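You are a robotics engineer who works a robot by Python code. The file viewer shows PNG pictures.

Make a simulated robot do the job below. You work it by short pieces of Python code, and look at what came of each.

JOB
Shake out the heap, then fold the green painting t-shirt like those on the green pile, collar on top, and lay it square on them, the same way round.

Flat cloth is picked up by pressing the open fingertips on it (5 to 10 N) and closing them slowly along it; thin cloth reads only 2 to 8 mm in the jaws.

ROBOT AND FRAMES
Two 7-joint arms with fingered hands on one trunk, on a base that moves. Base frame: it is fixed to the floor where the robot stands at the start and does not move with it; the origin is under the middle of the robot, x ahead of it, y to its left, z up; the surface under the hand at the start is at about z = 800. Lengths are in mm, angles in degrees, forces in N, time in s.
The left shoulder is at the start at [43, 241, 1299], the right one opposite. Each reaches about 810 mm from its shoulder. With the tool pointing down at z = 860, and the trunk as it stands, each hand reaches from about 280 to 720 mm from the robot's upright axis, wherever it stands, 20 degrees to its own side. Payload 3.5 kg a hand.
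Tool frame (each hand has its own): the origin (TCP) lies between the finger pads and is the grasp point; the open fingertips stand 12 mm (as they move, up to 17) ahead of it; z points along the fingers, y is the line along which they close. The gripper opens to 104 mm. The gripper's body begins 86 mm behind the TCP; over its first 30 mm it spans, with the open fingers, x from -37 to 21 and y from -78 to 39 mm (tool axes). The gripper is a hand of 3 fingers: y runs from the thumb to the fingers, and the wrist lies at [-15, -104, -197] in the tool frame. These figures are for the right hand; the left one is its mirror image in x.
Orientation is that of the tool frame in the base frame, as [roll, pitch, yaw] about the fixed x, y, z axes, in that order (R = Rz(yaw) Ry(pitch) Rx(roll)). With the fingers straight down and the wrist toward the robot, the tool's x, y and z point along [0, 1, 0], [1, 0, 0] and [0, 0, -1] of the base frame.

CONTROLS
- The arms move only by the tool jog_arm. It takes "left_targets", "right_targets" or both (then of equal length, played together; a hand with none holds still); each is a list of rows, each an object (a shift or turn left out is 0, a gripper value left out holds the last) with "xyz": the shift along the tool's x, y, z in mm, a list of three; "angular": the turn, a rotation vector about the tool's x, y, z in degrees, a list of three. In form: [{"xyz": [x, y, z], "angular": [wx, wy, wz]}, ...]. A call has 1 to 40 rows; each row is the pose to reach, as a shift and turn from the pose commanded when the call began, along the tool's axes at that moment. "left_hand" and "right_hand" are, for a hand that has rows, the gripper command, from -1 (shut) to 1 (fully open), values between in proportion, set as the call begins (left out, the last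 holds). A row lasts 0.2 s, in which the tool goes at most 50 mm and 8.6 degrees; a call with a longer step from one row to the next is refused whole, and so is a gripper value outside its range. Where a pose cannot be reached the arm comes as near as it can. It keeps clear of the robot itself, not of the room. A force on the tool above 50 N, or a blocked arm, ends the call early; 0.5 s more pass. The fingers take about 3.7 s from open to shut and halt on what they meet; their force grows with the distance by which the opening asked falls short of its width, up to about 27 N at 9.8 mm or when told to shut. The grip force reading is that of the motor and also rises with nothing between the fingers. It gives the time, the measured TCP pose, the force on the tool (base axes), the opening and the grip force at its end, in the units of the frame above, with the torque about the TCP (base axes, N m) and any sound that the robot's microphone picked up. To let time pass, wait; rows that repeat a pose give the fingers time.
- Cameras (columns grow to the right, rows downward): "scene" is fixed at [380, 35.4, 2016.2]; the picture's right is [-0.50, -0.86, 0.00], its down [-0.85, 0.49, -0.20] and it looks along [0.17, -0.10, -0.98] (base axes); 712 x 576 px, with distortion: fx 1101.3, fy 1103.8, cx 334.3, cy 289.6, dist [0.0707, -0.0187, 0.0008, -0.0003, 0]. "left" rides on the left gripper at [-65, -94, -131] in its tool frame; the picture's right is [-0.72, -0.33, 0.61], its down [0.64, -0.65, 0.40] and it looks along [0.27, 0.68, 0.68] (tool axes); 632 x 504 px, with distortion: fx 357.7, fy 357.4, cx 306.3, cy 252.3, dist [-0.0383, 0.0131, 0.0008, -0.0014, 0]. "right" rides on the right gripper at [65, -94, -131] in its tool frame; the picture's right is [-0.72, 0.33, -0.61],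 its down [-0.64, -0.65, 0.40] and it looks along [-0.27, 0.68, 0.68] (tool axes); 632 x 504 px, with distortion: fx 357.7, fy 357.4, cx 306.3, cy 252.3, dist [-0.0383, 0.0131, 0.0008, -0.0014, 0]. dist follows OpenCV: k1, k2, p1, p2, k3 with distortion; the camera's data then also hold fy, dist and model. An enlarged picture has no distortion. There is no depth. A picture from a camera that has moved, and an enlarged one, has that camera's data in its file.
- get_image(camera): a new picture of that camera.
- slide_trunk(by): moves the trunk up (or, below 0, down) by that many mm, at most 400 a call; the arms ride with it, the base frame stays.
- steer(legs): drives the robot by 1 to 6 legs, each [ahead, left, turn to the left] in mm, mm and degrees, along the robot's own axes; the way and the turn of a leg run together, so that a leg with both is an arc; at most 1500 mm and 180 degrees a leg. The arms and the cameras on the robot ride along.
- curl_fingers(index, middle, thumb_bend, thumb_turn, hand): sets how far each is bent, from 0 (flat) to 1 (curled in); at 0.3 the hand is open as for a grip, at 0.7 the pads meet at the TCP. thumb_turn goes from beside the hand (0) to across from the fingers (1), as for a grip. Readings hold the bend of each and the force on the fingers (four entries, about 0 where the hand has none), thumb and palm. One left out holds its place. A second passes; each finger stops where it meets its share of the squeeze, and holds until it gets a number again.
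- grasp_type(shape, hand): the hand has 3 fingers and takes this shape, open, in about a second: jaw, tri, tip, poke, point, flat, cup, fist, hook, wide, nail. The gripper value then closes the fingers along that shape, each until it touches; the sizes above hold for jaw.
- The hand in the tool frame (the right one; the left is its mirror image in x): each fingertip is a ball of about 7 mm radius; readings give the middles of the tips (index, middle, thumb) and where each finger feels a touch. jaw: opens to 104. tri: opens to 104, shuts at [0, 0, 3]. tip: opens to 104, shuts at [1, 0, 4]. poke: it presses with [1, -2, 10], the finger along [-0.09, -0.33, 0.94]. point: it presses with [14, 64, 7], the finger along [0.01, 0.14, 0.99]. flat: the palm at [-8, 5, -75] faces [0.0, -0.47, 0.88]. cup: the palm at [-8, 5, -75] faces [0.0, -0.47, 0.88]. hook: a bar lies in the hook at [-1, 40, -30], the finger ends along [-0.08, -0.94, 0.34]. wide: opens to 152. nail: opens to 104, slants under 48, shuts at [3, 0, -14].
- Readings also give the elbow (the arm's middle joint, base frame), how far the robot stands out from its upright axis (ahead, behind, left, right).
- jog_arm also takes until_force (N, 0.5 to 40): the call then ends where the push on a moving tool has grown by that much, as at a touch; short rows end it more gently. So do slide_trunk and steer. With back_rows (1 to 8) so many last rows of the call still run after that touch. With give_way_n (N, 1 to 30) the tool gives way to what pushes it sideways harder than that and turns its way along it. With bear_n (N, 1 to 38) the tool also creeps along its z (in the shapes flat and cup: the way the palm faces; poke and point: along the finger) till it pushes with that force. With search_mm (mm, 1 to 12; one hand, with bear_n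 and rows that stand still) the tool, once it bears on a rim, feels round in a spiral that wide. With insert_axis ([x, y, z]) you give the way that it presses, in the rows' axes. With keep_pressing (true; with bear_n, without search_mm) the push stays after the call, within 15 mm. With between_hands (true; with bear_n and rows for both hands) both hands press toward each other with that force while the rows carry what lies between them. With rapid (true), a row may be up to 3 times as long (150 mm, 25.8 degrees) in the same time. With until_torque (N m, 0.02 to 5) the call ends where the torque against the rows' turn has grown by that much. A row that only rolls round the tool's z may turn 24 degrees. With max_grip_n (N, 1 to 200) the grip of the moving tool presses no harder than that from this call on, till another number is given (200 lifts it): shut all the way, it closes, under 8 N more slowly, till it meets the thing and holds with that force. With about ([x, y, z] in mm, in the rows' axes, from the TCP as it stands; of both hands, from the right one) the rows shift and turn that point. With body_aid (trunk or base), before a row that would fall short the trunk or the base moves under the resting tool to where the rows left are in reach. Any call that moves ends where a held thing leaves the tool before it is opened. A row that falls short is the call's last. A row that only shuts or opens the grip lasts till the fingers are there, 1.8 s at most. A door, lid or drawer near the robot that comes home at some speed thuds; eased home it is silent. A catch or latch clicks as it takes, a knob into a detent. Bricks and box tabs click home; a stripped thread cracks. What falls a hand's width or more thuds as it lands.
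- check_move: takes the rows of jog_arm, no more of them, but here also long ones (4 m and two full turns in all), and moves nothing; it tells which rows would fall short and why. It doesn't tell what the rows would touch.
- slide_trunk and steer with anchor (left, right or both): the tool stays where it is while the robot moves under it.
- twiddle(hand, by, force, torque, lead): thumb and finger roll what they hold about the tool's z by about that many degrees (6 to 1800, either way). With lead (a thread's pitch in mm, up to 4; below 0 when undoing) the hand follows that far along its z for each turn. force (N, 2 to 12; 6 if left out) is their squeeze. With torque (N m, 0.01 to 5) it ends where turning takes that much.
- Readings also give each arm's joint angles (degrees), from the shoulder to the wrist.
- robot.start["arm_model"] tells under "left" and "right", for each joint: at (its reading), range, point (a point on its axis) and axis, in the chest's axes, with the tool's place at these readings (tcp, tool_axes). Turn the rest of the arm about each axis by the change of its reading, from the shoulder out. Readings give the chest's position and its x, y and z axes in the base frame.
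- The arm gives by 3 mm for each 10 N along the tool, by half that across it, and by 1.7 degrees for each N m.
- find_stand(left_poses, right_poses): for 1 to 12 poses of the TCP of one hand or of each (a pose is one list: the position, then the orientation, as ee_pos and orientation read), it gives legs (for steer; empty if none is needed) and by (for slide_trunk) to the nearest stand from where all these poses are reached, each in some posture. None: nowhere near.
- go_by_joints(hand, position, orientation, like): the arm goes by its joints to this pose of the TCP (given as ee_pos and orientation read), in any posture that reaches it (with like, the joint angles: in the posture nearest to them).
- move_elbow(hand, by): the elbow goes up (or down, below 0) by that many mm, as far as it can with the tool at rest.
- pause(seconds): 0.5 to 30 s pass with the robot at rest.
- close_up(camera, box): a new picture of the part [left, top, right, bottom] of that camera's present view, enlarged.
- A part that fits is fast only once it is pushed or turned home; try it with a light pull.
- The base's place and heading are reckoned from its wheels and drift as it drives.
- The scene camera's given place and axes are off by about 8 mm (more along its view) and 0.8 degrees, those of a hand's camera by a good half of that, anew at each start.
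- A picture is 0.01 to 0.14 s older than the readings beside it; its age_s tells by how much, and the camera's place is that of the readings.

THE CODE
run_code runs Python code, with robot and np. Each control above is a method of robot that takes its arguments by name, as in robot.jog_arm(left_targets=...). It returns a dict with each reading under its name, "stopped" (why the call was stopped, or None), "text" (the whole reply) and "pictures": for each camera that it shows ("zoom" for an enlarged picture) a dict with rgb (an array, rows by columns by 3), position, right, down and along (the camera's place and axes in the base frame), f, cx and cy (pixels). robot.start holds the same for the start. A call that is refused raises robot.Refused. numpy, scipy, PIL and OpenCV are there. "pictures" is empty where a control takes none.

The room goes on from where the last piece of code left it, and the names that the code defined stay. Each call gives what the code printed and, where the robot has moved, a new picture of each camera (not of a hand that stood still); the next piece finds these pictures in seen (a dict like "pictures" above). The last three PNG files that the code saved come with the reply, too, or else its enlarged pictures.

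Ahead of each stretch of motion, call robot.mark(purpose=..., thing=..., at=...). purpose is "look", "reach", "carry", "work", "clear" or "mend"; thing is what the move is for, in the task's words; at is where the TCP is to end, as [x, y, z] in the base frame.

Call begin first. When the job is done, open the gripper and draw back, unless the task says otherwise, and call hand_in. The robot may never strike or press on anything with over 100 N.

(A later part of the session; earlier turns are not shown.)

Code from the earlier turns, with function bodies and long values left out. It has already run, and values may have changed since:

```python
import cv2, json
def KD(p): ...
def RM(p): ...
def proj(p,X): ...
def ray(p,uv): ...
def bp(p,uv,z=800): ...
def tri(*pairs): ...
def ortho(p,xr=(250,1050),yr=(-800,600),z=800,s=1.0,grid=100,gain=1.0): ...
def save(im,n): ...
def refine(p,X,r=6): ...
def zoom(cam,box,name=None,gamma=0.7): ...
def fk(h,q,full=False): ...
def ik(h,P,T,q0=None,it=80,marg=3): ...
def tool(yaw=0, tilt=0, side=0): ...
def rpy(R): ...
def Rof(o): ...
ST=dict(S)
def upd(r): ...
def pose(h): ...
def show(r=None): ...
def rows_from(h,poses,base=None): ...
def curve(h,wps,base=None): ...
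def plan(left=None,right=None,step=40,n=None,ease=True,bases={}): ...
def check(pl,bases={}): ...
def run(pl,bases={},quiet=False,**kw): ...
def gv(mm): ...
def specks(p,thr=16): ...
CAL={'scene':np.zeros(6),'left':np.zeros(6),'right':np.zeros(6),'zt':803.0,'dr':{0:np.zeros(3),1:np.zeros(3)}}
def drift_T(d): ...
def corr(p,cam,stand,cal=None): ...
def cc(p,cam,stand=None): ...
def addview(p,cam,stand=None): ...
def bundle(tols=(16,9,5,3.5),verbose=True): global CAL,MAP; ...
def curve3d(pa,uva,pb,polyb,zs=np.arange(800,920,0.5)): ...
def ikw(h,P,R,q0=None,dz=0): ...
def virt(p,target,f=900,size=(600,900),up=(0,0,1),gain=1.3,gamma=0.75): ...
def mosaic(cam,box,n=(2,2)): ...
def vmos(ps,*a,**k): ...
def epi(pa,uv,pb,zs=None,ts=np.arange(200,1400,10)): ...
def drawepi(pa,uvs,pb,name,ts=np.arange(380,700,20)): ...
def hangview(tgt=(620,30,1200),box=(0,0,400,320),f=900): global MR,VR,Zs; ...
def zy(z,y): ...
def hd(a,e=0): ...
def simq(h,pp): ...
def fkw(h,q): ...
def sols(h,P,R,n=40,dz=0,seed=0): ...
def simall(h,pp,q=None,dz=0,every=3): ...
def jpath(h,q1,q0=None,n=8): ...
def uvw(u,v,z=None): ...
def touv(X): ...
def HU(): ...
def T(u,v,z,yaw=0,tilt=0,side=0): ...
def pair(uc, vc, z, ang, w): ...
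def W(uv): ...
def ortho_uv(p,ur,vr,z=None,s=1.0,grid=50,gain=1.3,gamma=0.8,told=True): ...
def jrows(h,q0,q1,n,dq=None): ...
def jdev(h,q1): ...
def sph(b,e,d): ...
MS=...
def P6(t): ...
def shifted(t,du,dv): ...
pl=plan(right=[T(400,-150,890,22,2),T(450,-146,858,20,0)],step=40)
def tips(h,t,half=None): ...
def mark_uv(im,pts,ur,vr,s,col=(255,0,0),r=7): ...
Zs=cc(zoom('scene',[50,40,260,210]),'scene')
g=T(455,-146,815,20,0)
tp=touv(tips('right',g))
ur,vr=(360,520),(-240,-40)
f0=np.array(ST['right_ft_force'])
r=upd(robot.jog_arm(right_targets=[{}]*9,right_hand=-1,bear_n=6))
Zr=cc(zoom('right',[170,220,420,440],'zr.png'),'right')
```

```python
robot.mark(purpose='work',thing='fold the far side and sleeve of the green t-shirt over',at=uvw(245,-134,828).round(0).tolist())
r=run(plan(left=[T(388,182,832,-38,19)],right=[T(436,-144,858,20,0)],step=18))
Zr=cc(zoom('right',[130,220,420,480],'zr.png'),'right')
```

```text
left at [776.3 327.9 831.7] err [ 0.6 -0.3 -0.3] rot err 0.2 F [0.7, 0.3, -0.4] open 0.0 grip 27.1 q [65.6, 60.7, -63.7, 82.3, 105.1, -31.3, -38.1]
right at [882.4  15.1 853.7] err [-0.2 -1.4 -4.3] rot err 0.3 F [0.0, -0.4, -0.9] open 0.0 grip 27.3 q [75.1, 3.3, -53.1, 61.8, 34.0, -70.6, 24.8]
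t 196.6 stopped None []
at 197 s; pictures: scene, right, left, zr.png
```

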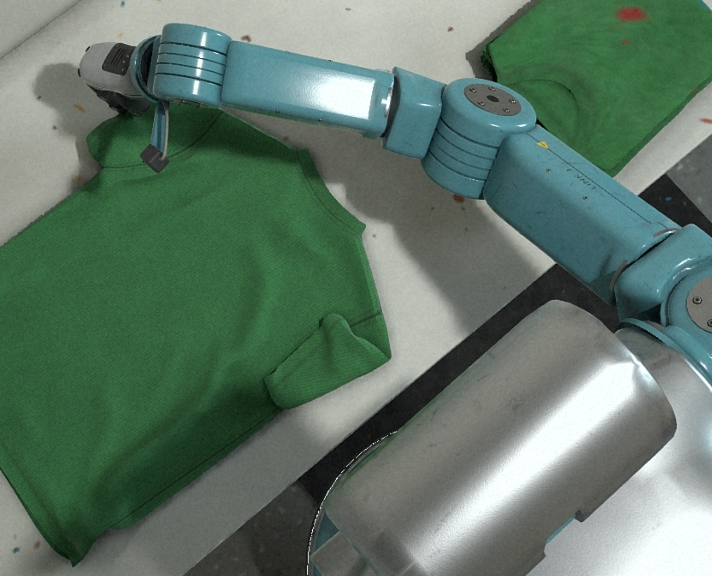

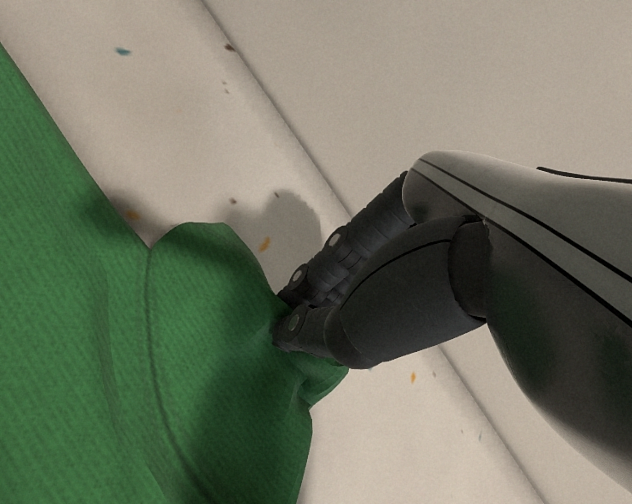

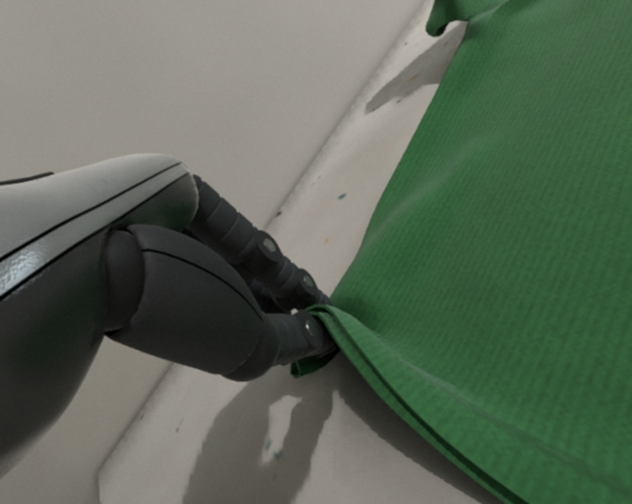

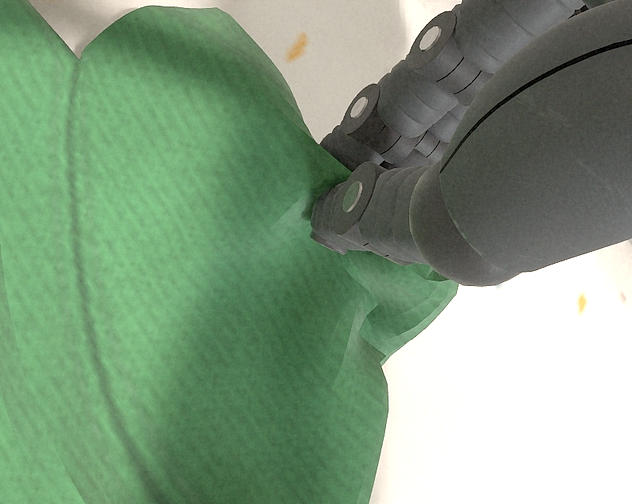

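```python
wl=[T(375,183,848,-42,18),T(352,184,858,-48,16),T(328,185,850,-54,15),T(314,186,838,-58,15)]
wr=[T(400,-142,888,18,4),T(335,-139,908,14,10),T(278,-136,886,10,16),T(250,-134,852,8,20)]
pl=plan(left=wl,right=wr,step=22)
r=check(pl)
if 'every row' in r['text']:
    r=run(pl);print(ST['left_elbow'],ST['right_elbow'])
    MS=mosaic('scene',[0,60,440,576],(2,2))
    save(ortho_uv(MS,(0,500),(-330,270),z=815,s=1.8),'o.png')
```

```text
every row is in reach
left fingertips at the last pose, as now bent (base frame): [[699.0, 312.0, 835.0], [708.0, 329.0, 835.0], [696.0, 324.0, 833.0]]
right fingertips at the last pose, as now bent (base frame): [[700.0, 0.0, 849.0], [705.0, -12.0, 849.0], [691.0, -10.0, 845.0]]
left at [702.  319.  837.4] err [-0.2  0.4 -0.6] rot err 0.2 F [0.4, 0.0, -0.2] open 0.0 grip 26.8 q [60.7, 66.5, -57.2, 86.1, 119.3, -49.2, -61.4]
right at [697.9  -7.4 851.6] err [-0.   0.3 -0.4] rot err 0.4 F [-0.7, -0.8, -0.2] open 0.0 grip 27.2 q [52.8, 16.2, -69.5, 121.8, -6.3, -94.6, 64.0]
t 199.7 stopped None []
[333.0, 440.0, 1040.0] [562.0, -337.0, 905.0]
at 201 s; pictures: scene, right, left, o.png
```

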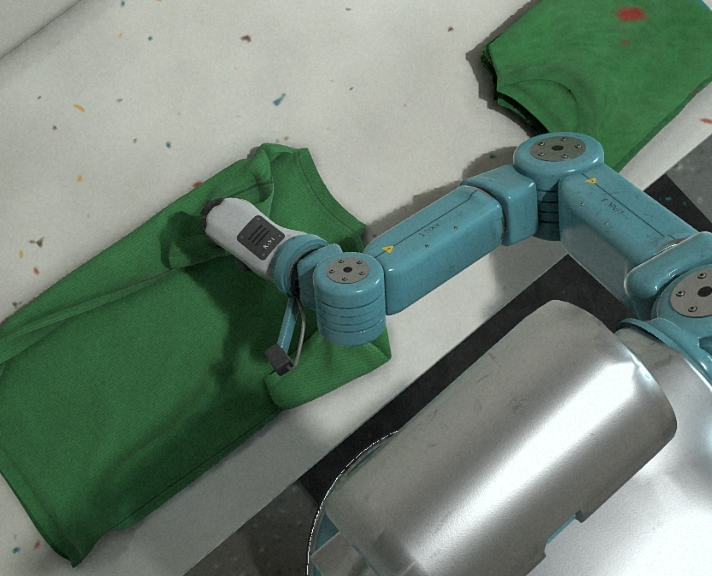

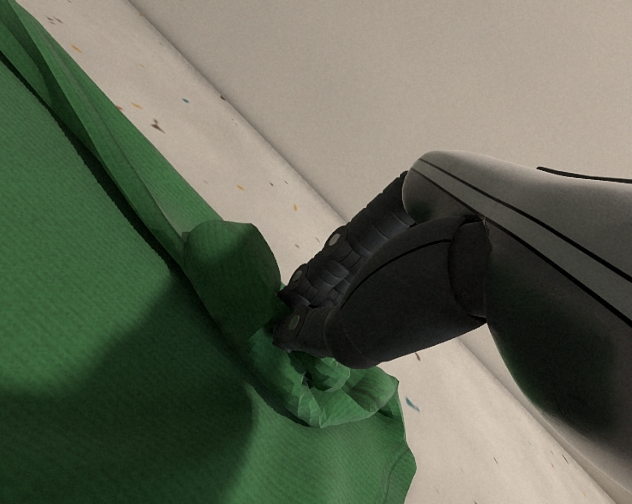

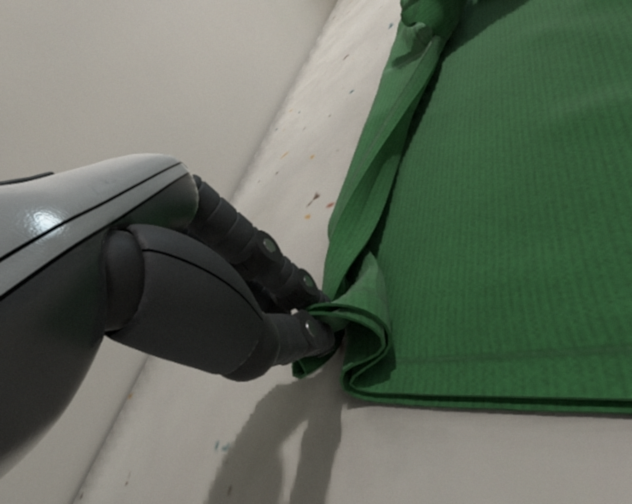

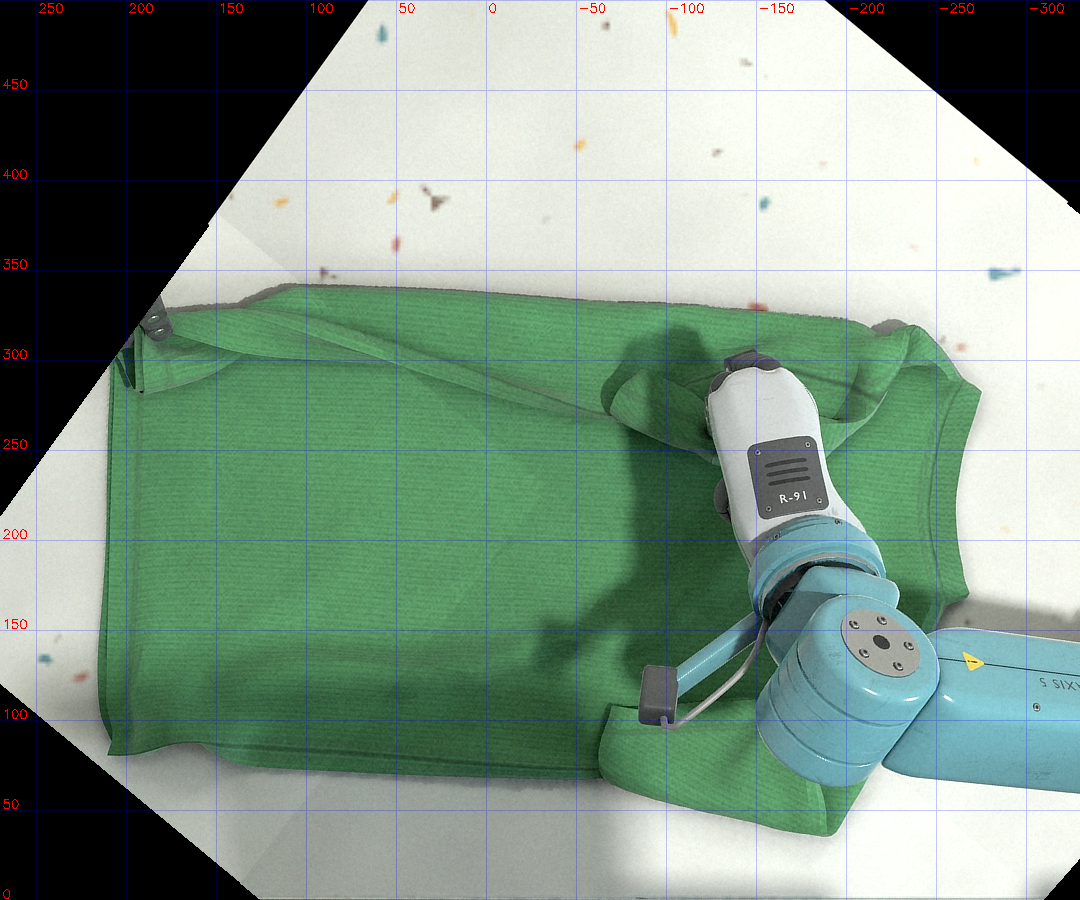

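```python
r=upd(robot.slide_trunk(by=90,anchor='both'));show()
if ST['right_elbow'][2]<1040:
    r=upd(robot.move_elbow(hand='right',by=1075-ST['right_elbow'][2]));show()
for lf in [(-150,-25,0),(-135,-25,0),(-135,-20,20),(-150,-30,25)]:
    wl=[T(310,186,842,-100,0,lf[2]/2),T(300,186,840,*lf)]
    wr=[T(238,-134,853,15,35),T(222,-133,850,22,48)]
    pl=plan(left=wl,right=wr,step=40)
    print(lf,wl[-1][1].T.round(2).tolist());check(pl)
    for h in pl: print(h,simall(h,pl[h],every=0)[-1])
```

```text
left [702.0, 318.9, 836.9] [164.9, -0.1, 42.5] F [0.8, 0.3, -0.3] open 0.0 grip 26.7 q [53.7, 54.2, -60.6, 66.3, 123.9, -48.4, -77.2] elb [346.0, 405.0, 1086.0]
right [698.0, -7.1, 851.4] [159.9, -0.3, 108.8] F [-0.7, -0.6, -0.9] open 0.0 grip 27.0 q [45.0, 17.9, -75.1, 106.6, -11.9, -77.6, 72.0] elb [520.0, -354.0, 983.0]
t 203.4 stopped None base [217.4, -94.3, 10.4] chest [260.4, -88.7, 1213.3] [-310.0, 444.0]
left [702.1, 318.8, 836.9] [164.9, -0.1, 42.5] F [0.4, 0.2, -0.3] open 0.0 grip 26.9 q [53.6, 53.8, -60.5, 65.7, 124.0, -48.5, -77.6] elb [347.0, 404.0, 1087.0]
right [698.6, -7.3, 851.7] [159.7, -0.3, 108.8] F [-0.7, -0.2, -0.3] open 0.0 grip 27.2 q [72.0, 17.8, -105.6, 106.2, 1.3, -79.9, 100.5] elb [595.0, -339.0, 1082.0]
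t 204.8 stopped None base [217.4, -94.3, 10.4] chest [259.9, -88.6, 1215.4] [-310.0, 444.0]
(-150, -25, 0) [[0.65, -0.76, 0.0], [-0.69, -0.59, -0.42], [0.32, 0.27, -0.91]]
every row is in reach
left fingertips at the last pose, as now bent (base frame): [[683.0, 321.0, 836.0], [699.0, 311.0, 841.0], [695.0, 323.0, 842.0]]
right fingertips at the last pose, as now bent (base frame): [[671.0, -4.0, 850.0], [678.0, -15.0, 851.0], [667.0, -15.0, 842.0]]
left (array([  77.,   39.,  -85.,   65.,   89.,  -84., -125.]), np.float64(0.3), array([ 440.,  360., 1131.]), array([ 707.,  312., 1063.]))
right (array([  65.,   22., -120.,  105.,  -45.,  -79.,  116.]), np.float64(0.1), array([ 571., -370., 1047.]), array([ 496., -141.,  904.]))
(-135, -25, 0) [[0.82, -0.57, 0.0], [-0.51, -0.75, -0.42], [0.24, 0.35, -0.91]]
every row is in reach
left fingertips at the last pose, as now bent (base frame): [[682.0, 320.0, 836.0], [700.0, 314.0, 841.0], [693.0, 325.0, 842.0]]
right fingertips at the last pose, as now bent (base frame): [[671.0, -4.0, 850.0], [678.0, -15.0, 851.0], [667.0, -15.0, 842.0]]
left (array([  77.,   39.,  -84.,   64.,   90.,  -81., -111.]), np.float64(0.3), array([ 439.,  360., 1130.]), array([ 708.,  317., 1063.]))
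right (array([  64.,   23., -120.,  105.,  -45.,  -79.,  116.]), np.float64(0.2), array([ 571., -371., 1046.]), array([ 496., -141.,  905.]))
(-135, -20, 20) [[0.77, -0.53, 0.34], [-0.44, -0.84, -0.32], [0.46, 0.1, -0.88]]
every row is in reach
left fingertips at the last pose, as now bent (base frame): [[683.0, 318.0, 834.0], [700.0, 314.0, 844.0], [693.0, 325.0, 841.0]]
right fingertips at the last pose, as now bent (base frame): [[671.0, -4.0, 850.0], [678.0, -15.0, 851.0], [667.0, -15.0, 842.0]]
left (array([  67.,   51.,  -73.,   73.,  100.,  -69., -124.]), np.float64(0.2), array([ 384.,  398., 1116.]), array([ 656.,  376., 1053.]))
right (array([  65.,   22., -120.,  106.,  -45.,  -79.,  116.]), np.float64(0.3), array([ 571., -370., 1047.]), array([ 496., -141.,  905.]))
(-150, -30, 25) [[0.59, -0.69, 0.42], [-0.52, -0.72, -0.45], [0.62, 0.05, -0.78]]
every row is in reach
left fingertips at the last pose, as now bent (base frame): [[685.0, 319.0, 833.0], [698.0, 312.0, 846.0], [694.0, 324.0, 842.0]]
right fingertips at the last pose, as now bent (base frame): [[671.0, -4.0, 850.0], [678.0, -15.0, 851.0], [667.0, -15.0, 842.0]]
left (array([  63.,   55.,  -70.,   80.,   95.,  -64., -135.]), np.float64(0.2), array([ 360.,  409., 1112.]), array([ 630.,  372., 1049.]))
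right (array([  65.,   22., -120.,  105.,  -45.,  -79.,  116.]), np.float64(0.1), array([ 571., -370., 1047.]), array([ 496., -141.,  904.]))
at 206 s; pictures: scene
```

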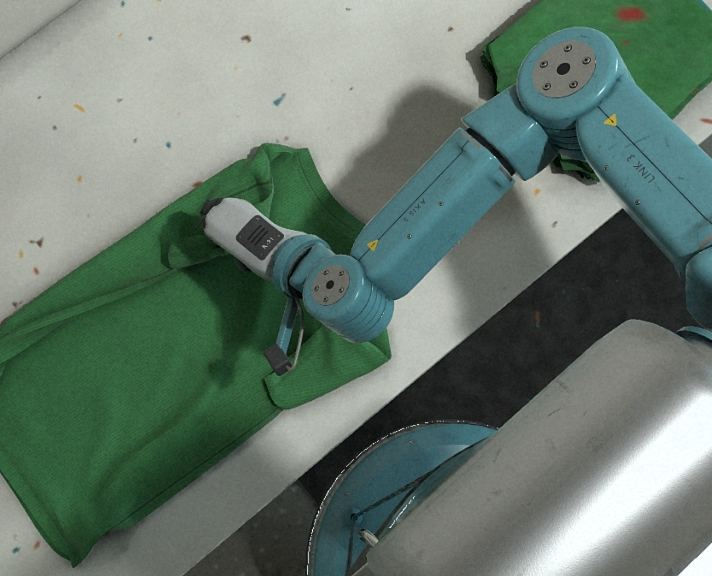

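```python
wl=[T(310,186,843,-100,0,12),T(300,187,838,-150,-30,25)]
wr=[T(240,-134,854,14,33),T(226,-133,849,20,45)]
pl=plan(left=wl,right=wr,step=42)
r=check(pl)
if 'every row' in r['text']:
    r=run(pl);print(ST['left_elbow'],ST['right_elbow'])
    MS=mosaic('scene',[0,60,440,576],(2,2))
    save(ortho_uv(MS,(0,500),(-330,270),z=815,s=1.8),'o.png')
```

```text
every row is in reach
left fingertips at the last pose, as now bent (base frame): [[685.0, 320.0, 832.0], [698.0, 313.0, 844.0], [694.0, 325.0, 840.0]]
right fingertips at the last pose, as now bent (base frame): [[675.0, -3.0, 849.0], [682.0, -14.0, 849.0], [670.0, -14.0, 841.0]]
left at [688.  317.4 838.9] err [-0.3  0.4  0.9] rot err 0.2 F [0.3, 0.4, -0.8] open 0.0 grip 27.3 q [61.9, 54.8, -68.4, 80.5, 94.2, -64.5, -134.8]
right at [673.7 -11.6 848.8] err [-0.5 -0.5 -0.2] rot err 0.3 F [-1.4, -1.2, -0.4] open 0.0 grip 26.9 q [65.3, 21.8, -118.5, 106.6, -39.3, -79.7, 113.4]
t 210.6 stopped None []
[359.0, 409.0, 1109.0] [574.0, -366.0, 1049.0]
at 211 s; pictures: scene, right, left, o.png
```

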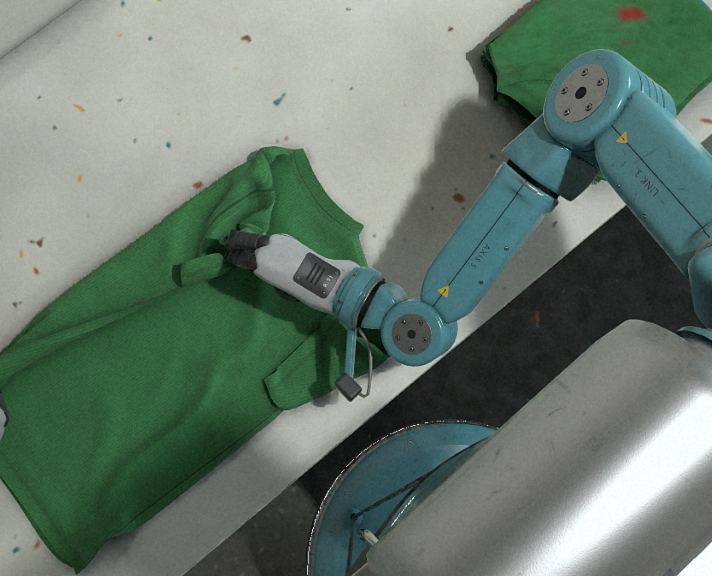

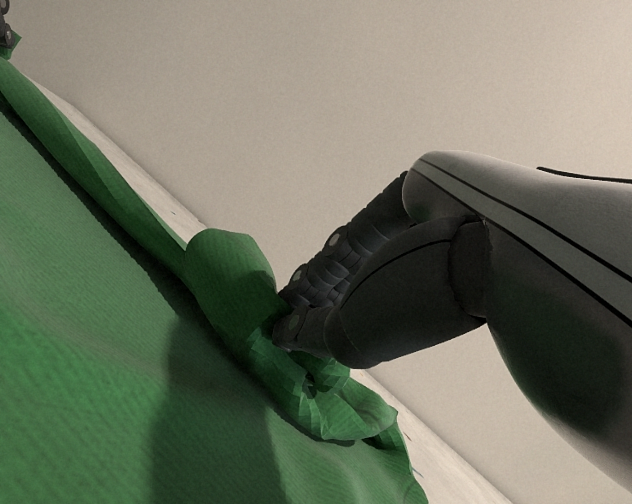

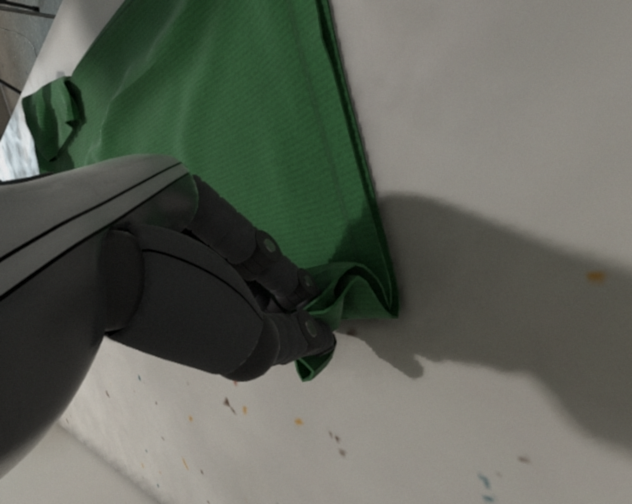

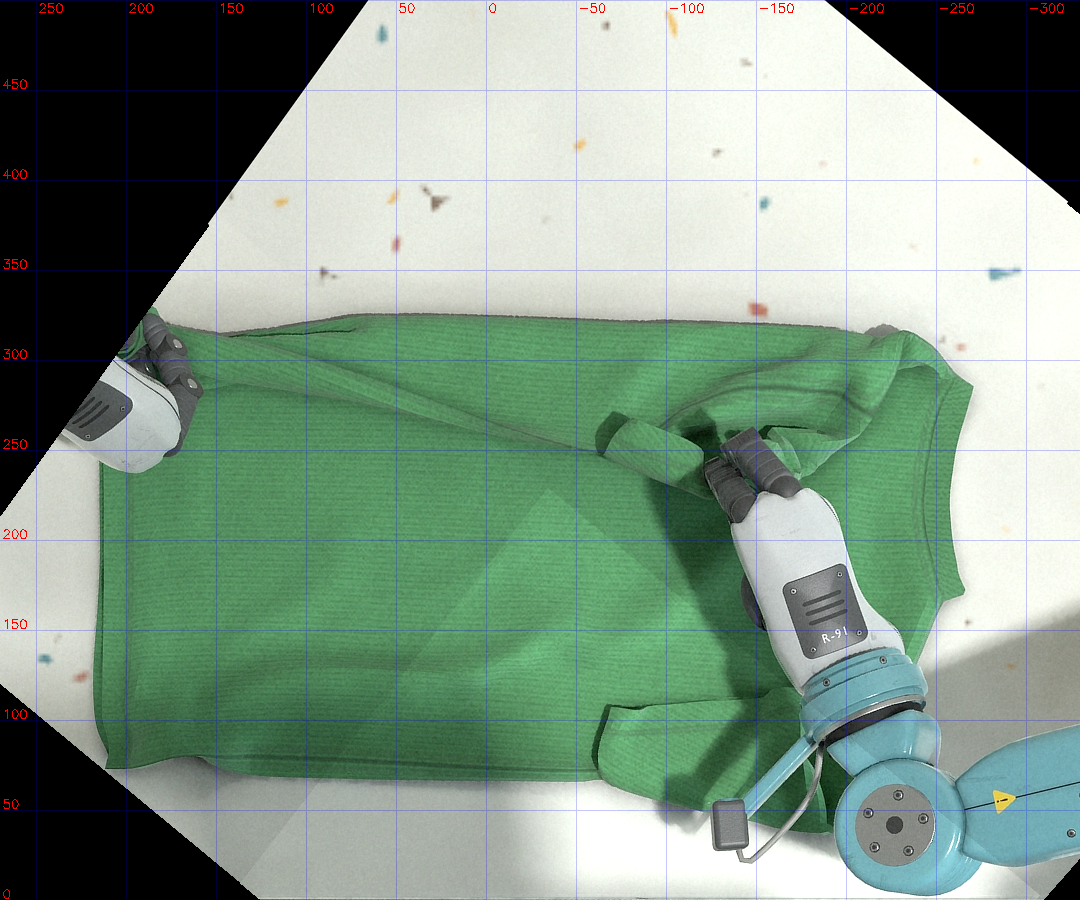

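```python
Zr=cc(zoom('right',[150,200,450,470],'zr.png',0.6),'right');Zl=cc(zoom('left',[260,230,440,400],'zl.png',0.6),'left');Zs=cc(zoom('scene',[150,130,340,310],'zs.png'),'scene')
```

```text
at 211 s; pictures: zr.png, zl.png, zs.png
```

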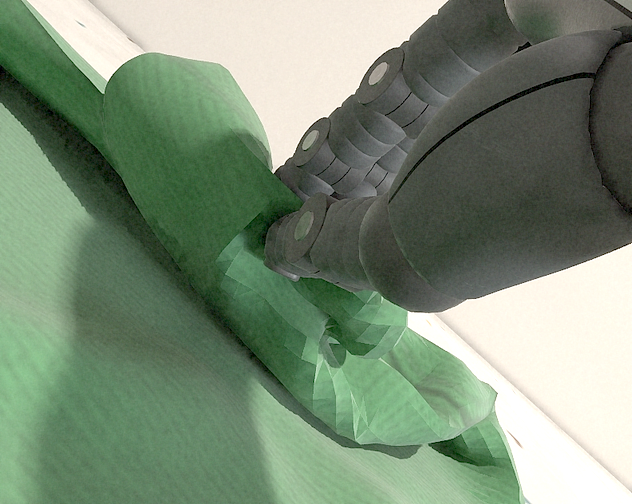

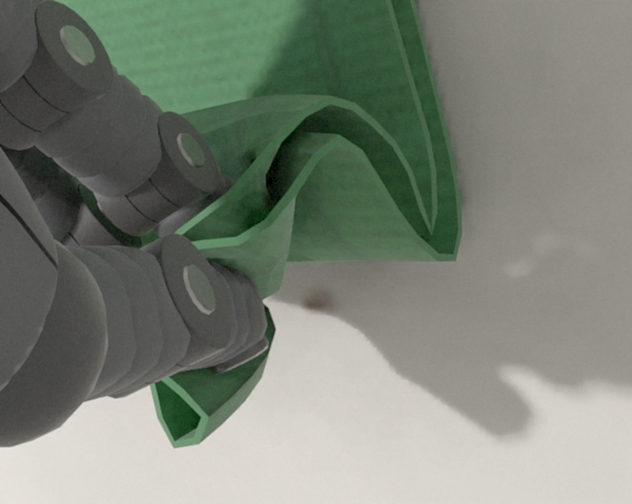

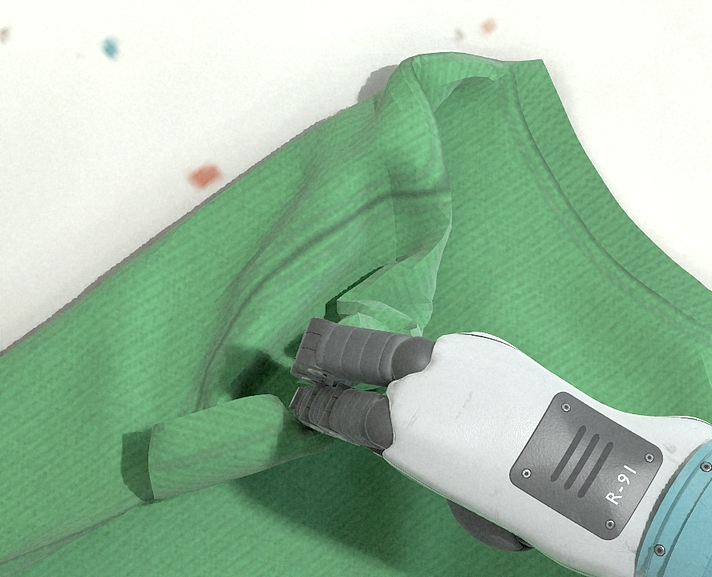

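```python
robot.mark(purpose='clear',thing='far flap of the green t-shirt',at=uvw(170,-133,860).round(0).tolist())
L=[T(u,187,z,-150,-30,25) for u,z in [(302,840),(304,842),(304,843),(304,843),(298,843),(288,842),(276,841),(264,841),(252,843),(243,850)]]
R_=[T(u,-133,z,20,45) for u,z in [(229,850),(233,851),(235,852),(235,852),(228,851),(216,849),(202,848),(188,848),(176,851),(168,858)]]
pl={'left':L,'right':R_}
r=check(pl)
if 'every row' in r['text']:
    r=run(pl,left_hand=gv(26),right_hand=gv(28));print(ST['left_elbow'],ST['right_elbow'])
    MS=mosaic('scene',[0,60,440,576],(2,2))
    save(ortho_uv(MS,(0,500),(-330,270),z=815,s=1.8),'o.png')
```

```text
every row is in reach
left fingertips at the last pose, as now bent (base frame): [[629.0, 309.0, 841.0], [642.0, 302.0, 855.0], [638.0, 313.0, 851.0]]
right fingertips at the last pose, as now bent (base frame): [[618.0, -14.0, 858.0], [625.0, -24.0, 858.0], [613.0, -23.0, 850.0]]
left at [631.9 306.6 849.3] err [-0.4  0.  -0.7] rot err 0.2 F [0.4, 1.6, -1.1] open 29.0 grip 0.0 q [59.1, 65.3, -70.3, 97.0, 94.0, -60.0, -128.1]
right at [617.  -21.5 858.3] err [-0.1  0.3  0.3] rot err 0.2 F [-1.1, -1.3, -0.5] open 31.1 grip 0.1 q [61.9, 21.8, -121.3, 115.0, -43.3, -89.3, 109.2]
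t 213.0 stopped None []
[312.0, 432.0, 1129.0] [563.0, -369.0, 1035.0]
at 213 s; pictures: scene, right, left, o.png
```

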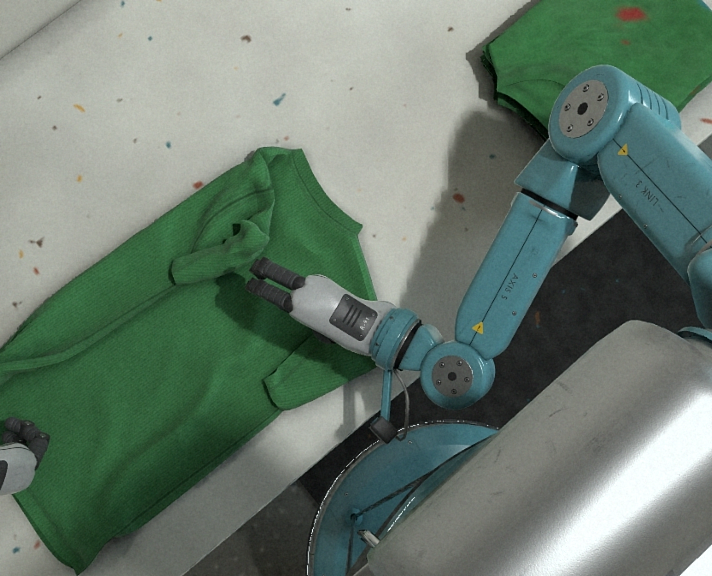

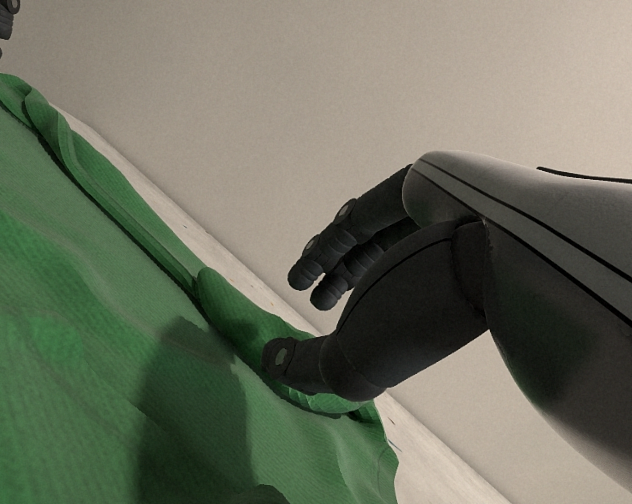

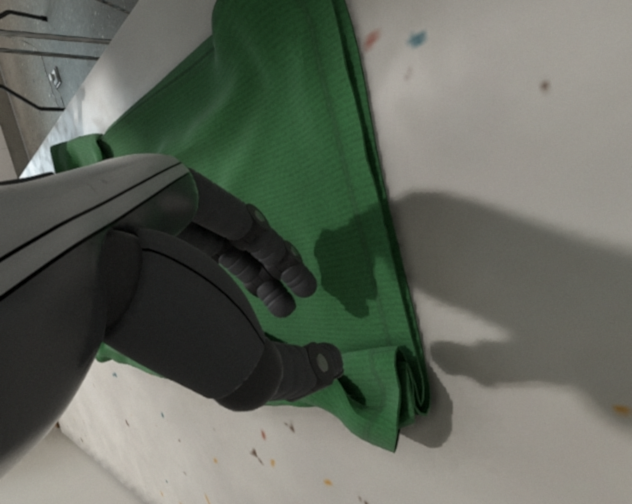

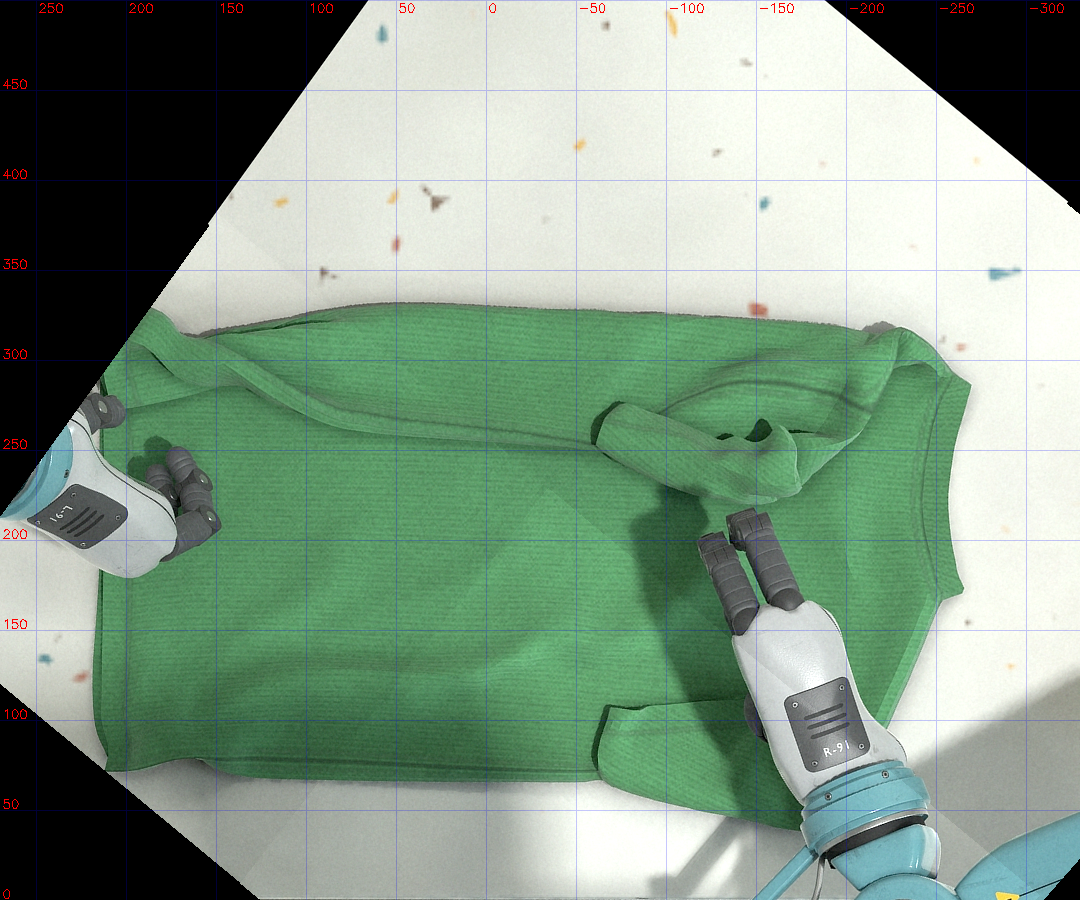

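```python
Zr=cc(zoom('right',[150,220,430,460],'zr.png',0.55),'right');Zl=cc(zoom('left',[280,310,480,480],'zl.png',0.55),'left');Zs=cc(zoom('scene',[150,130,340,310],'zs.png'),'scene')
print(touv(Zr['position']),touv(Zl['position']))
```

```text
[  -5.73731016 -128.17095604  885.43232577] [193.08292896 302.96136571 965.4029061 ]
at 213 s; pictures: zr.png, zl.png, zs.png
```

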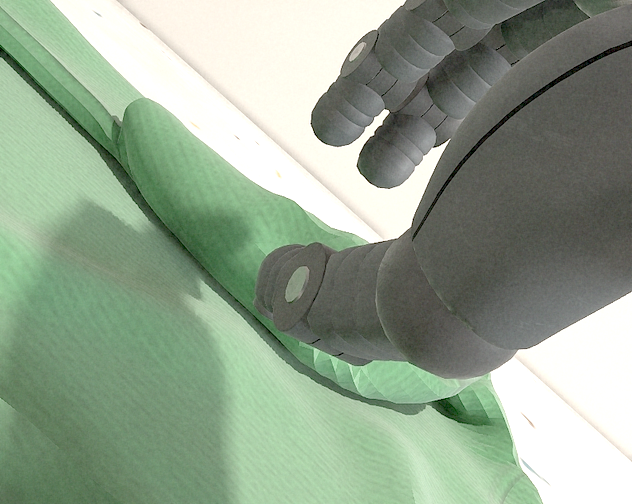

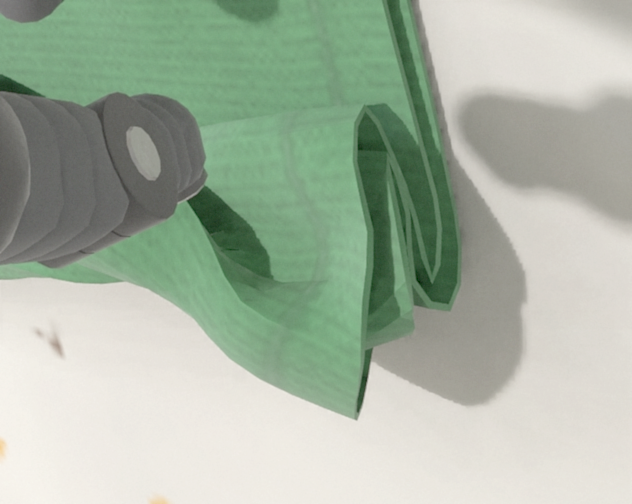

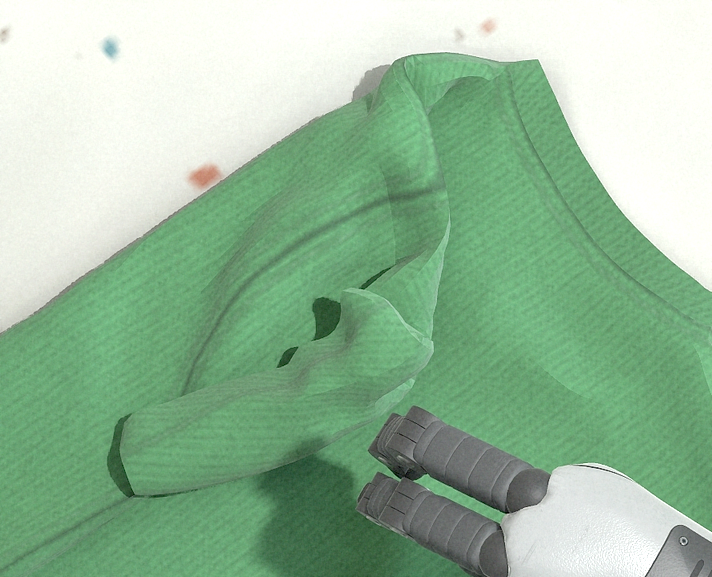

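```python
robot.mark(purpose='work',thing='stroke the cuff and hem corner of the far flap flat',at=uvw(130,-130,834).round(0).tolist())
pl=plan(left=[T(255,200,900,-90,-15,10),T(300,190,880,-12,-8)],right=[T(200,-133,885,20,20),T(233,-148,880,15,-8)],step=44)
r=check({'left':pl['left']+[T(300,190,830,-12,-8),T(170,190,835,-12,-8)],'right':pl['right']+[T(233,-148,836,15,-8),T(125,-150,833,15,-8)]})
if 'every row' in r['text']:
    r=run(pl,left_hand=gv(80),right_hand=gv(80));print(ST['left_elbow'],ST['right_elbow'])
    Zr=cc(zoom('right',[100,250,400,504],'zr.png',0.6),'right');Zl=cc(zoom('left',[230,230,530,480],'zl.png',0.6),'left')
```

```text
every row is in reach
left fingertips at the last pose, as now bent (base frame): [[581.0, 290.0, 830.0], [580.0, 307.0, 829.0], [539.0, 297.0, 835.0]]
right fingertips at the last pose, as now bent (base frame): [[594.0, -32.0, 826.0], [601.0, -47.0, 826.0], [557.0, -56.0, 834.0]]
left at [688.  319.5 880.6] err [ 0.3 -0.5  0.6] rot err 0.2 F [-0.5, -0.1, 0.2] open 77.7 grip 0.1 q [63.7, 58.7, -67.5, 94.6, 60.8, -57.9, 25.6]
right at [683.6 -24.7 879.7] err [-0.2 -0.1 -0.3] rot err 0.2 F [0.0, -0.5, -0.1] open 78.4 grip 0.1 q [84.5, 19.9, -98.8, 102.2, 47.2, -71.1, 76.4]
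t 217.5 stopped None []
[346.0, 419.0, 1124.0] [617.0, -345.0, 1145.0]
at 217 s; pictures: scene, right, left, zr.png, zl.png
```

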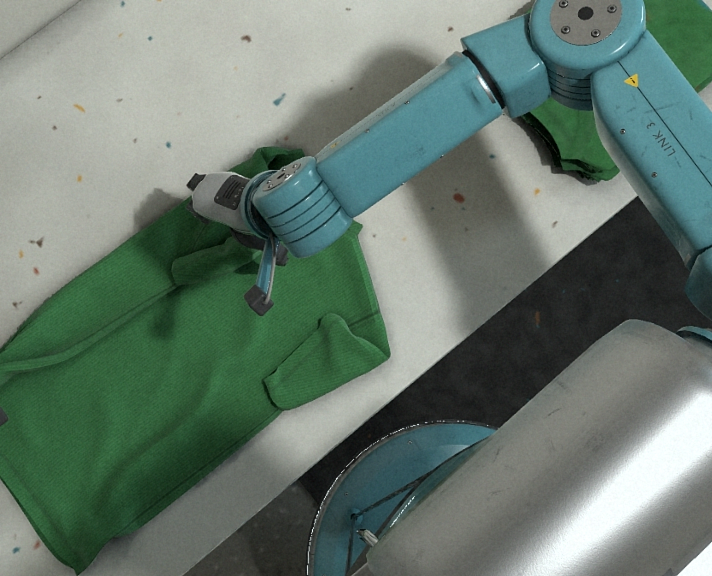

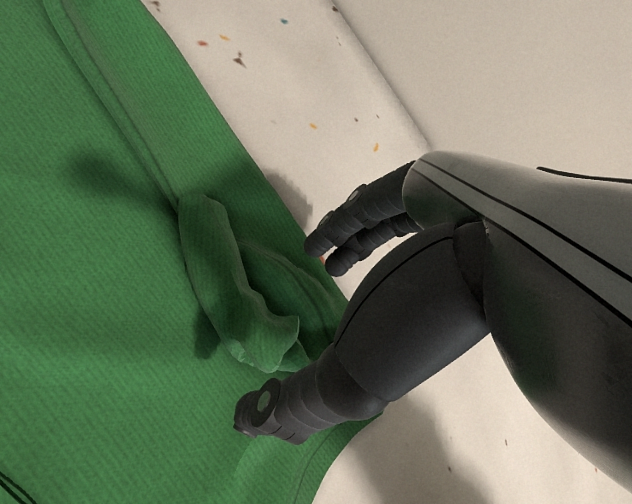

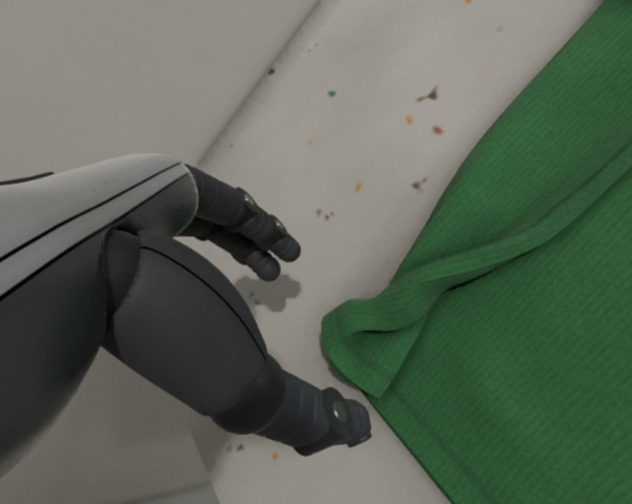

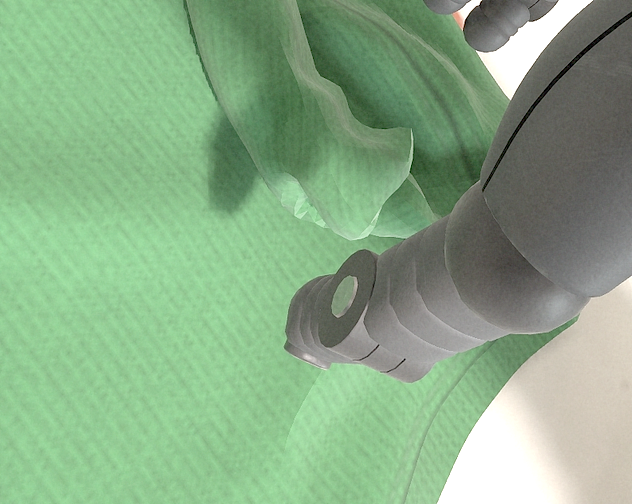

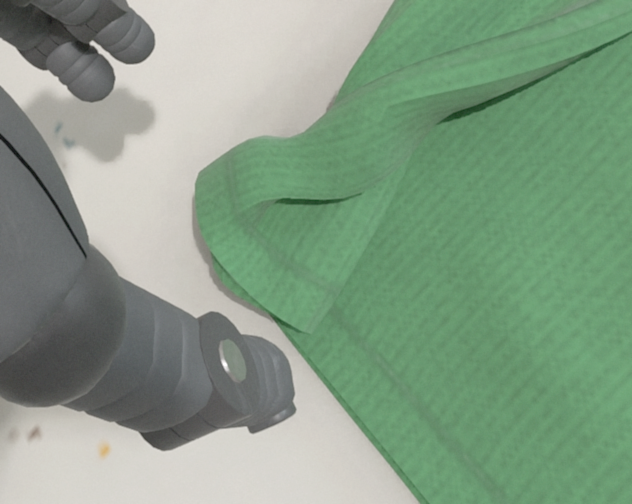

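```python
addview(seen['right'],'right');addview(seen['left'],'left');bundle((4,3),verbose=False);print(CAL['dr'],CAL['zt'])
FR=cc(seen['right'],'right');FL=cc(seen['left'],'left')
for nm,a,b in [('cuff top',(Zr,(411,129)),(Zs,(343,290))),('cuff mid',(Zr,(316,72)),(Zs,(300,347))),('cuff bottom',(FR,(208,194)),(Zs,(130,416))),('nose',(Zr,(362,239)),(Zs,(432,347)))]:
    X,e_=tri(a,b);print(nm,touv(X).round(0),e_)
c=curve3d(Zs,[(215,315),(255,268),(310,232)],Zr,[(315,5),(360,20),(410,55),(445,105),(470,160)],zs=np.arange(805,850,0.5));print('armhole seam',touv(c).round(0))
ur,vr=(200,400),(60,260)
save(ortho_uv(FL,ur,vr,z=825,s=4,grid=20),'o1.png')
```

```text
{0: array([0., 0., 0.]), 1: array([-1.67166473, -0.44257413, -0.28899223]), 2: array([-1.73469738, -0.34546338, -0.45140271])} 803.6614963377393
cuff top [ 255. -159.  847.] [0.5, 0.5]
cuff mid [ 255. -133.  821.] [4.5, 4.5]
cuff bottom [266. -72. 836.] [5.2, 5.2]
nose [ 220. -170.  849.] [0.6, 0.6]
(215, 315) [731.5  10.3 812.5] 0.1
(255, 268) [735.9  -9.6 825.5] 0.2
(310, 232) [736.6 -32.2 830.5] 0.5
armhole seam [[ 286. -123.  812.]
 [ 286. -143.  825.]
 [ 283. -166.  830.]]
at 217 s; pictures: o1.png
```

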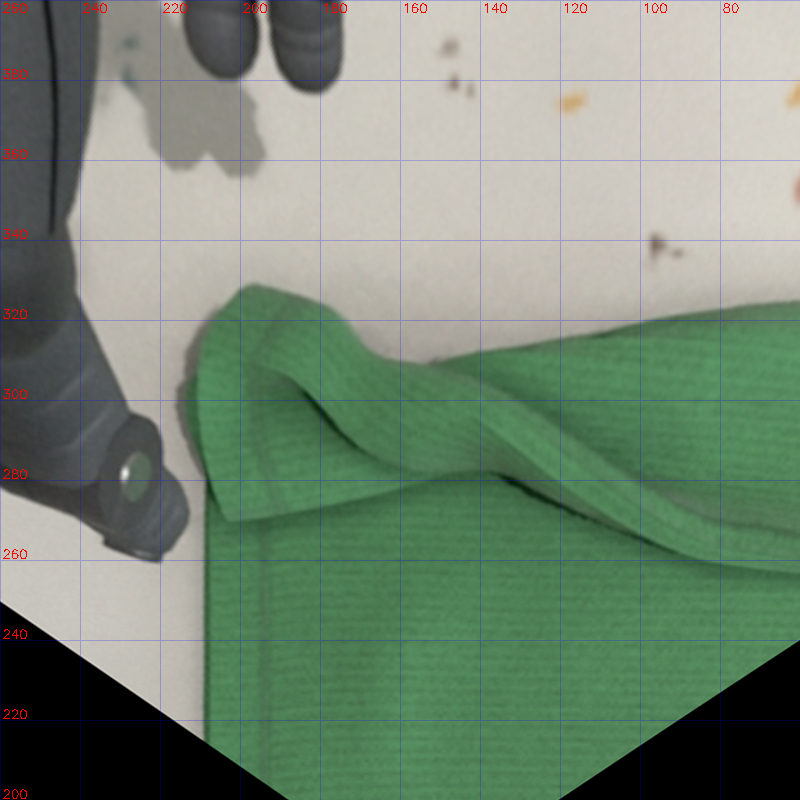

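```python
def fingers_at(h,u,v,z,yaw,tilt,side=0,which=(0,1)):
    R=tool(yaw+HU(),tilt,side);ft=np.array(ST[h+'_fingertips'])[list(which)].mean(0)
    return (uvw(u,v,z)-R@ft,R)
L=[fingers_at('left',u,v,z,-12,-8) for u,v,z in [(348,186,845),(346,186,819),(325,186,823),(305,187,838),(275,188,838),(245,189,830),(222,190,826)]]
R_=[fingers_at('right',u,v,z,15,-8) for u,v,z in [(276,-136,850),(273,-136,831),(252,-137,830),(230,-138,830),(205,-139,828),(182,-140,826),(160,-141,825)]]
pl=plan(left=L,right=R_,step=13)
print(len(pl['left']));r=check(pl)
if 'every row' in r['text']:
    r=run(pl);print(ST['left_elbow'],ST['right_elbow'])
    MS=mosaic('scene',[0,60,440,576],(2,2))
    save(ortho_uv(MS,(0,500),(-330,270),z=815,s=1.8),'o.png')
```

```text
16
every row is in reach
left fingertips at the last pose, as now bent (base frame): [[612.0, 298.0, 827.0], [612.0, 315.0, 827.0], [518.0, 307.0, 841.0]]
right fingertips at the last pose, as now bent (base frame): [[608.0, -22.0, 825.0], [615.0, -38.0, 825.0], [526.0, -68.0, 839.0]]
left at [565.9 305.5 836.9] err [0.3 0.9 0.1] rot err 0.3 F [-0.1, 0.1, 1.1] open 77.7 grip 0.0 q [49.1, 75.8, -70.7, 118.1, 46.1, -48.1, 43.0]
right at [568.8 -47.8 835.8] err [0.1 0.3 0.3] rot err 0.5 F [0.4, -0.1, 0.3] open 78.4 grip 0.1 q [75.6, 20.2, -105.6, 120.7, 31.4, -83.1, 94.1]
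t 221.2 stopped None []
[258.0, 446.0, 1145.0] [602.0, -351.0, 1100.0]
at 222 s; pictures: scene, right, left, o.png
```

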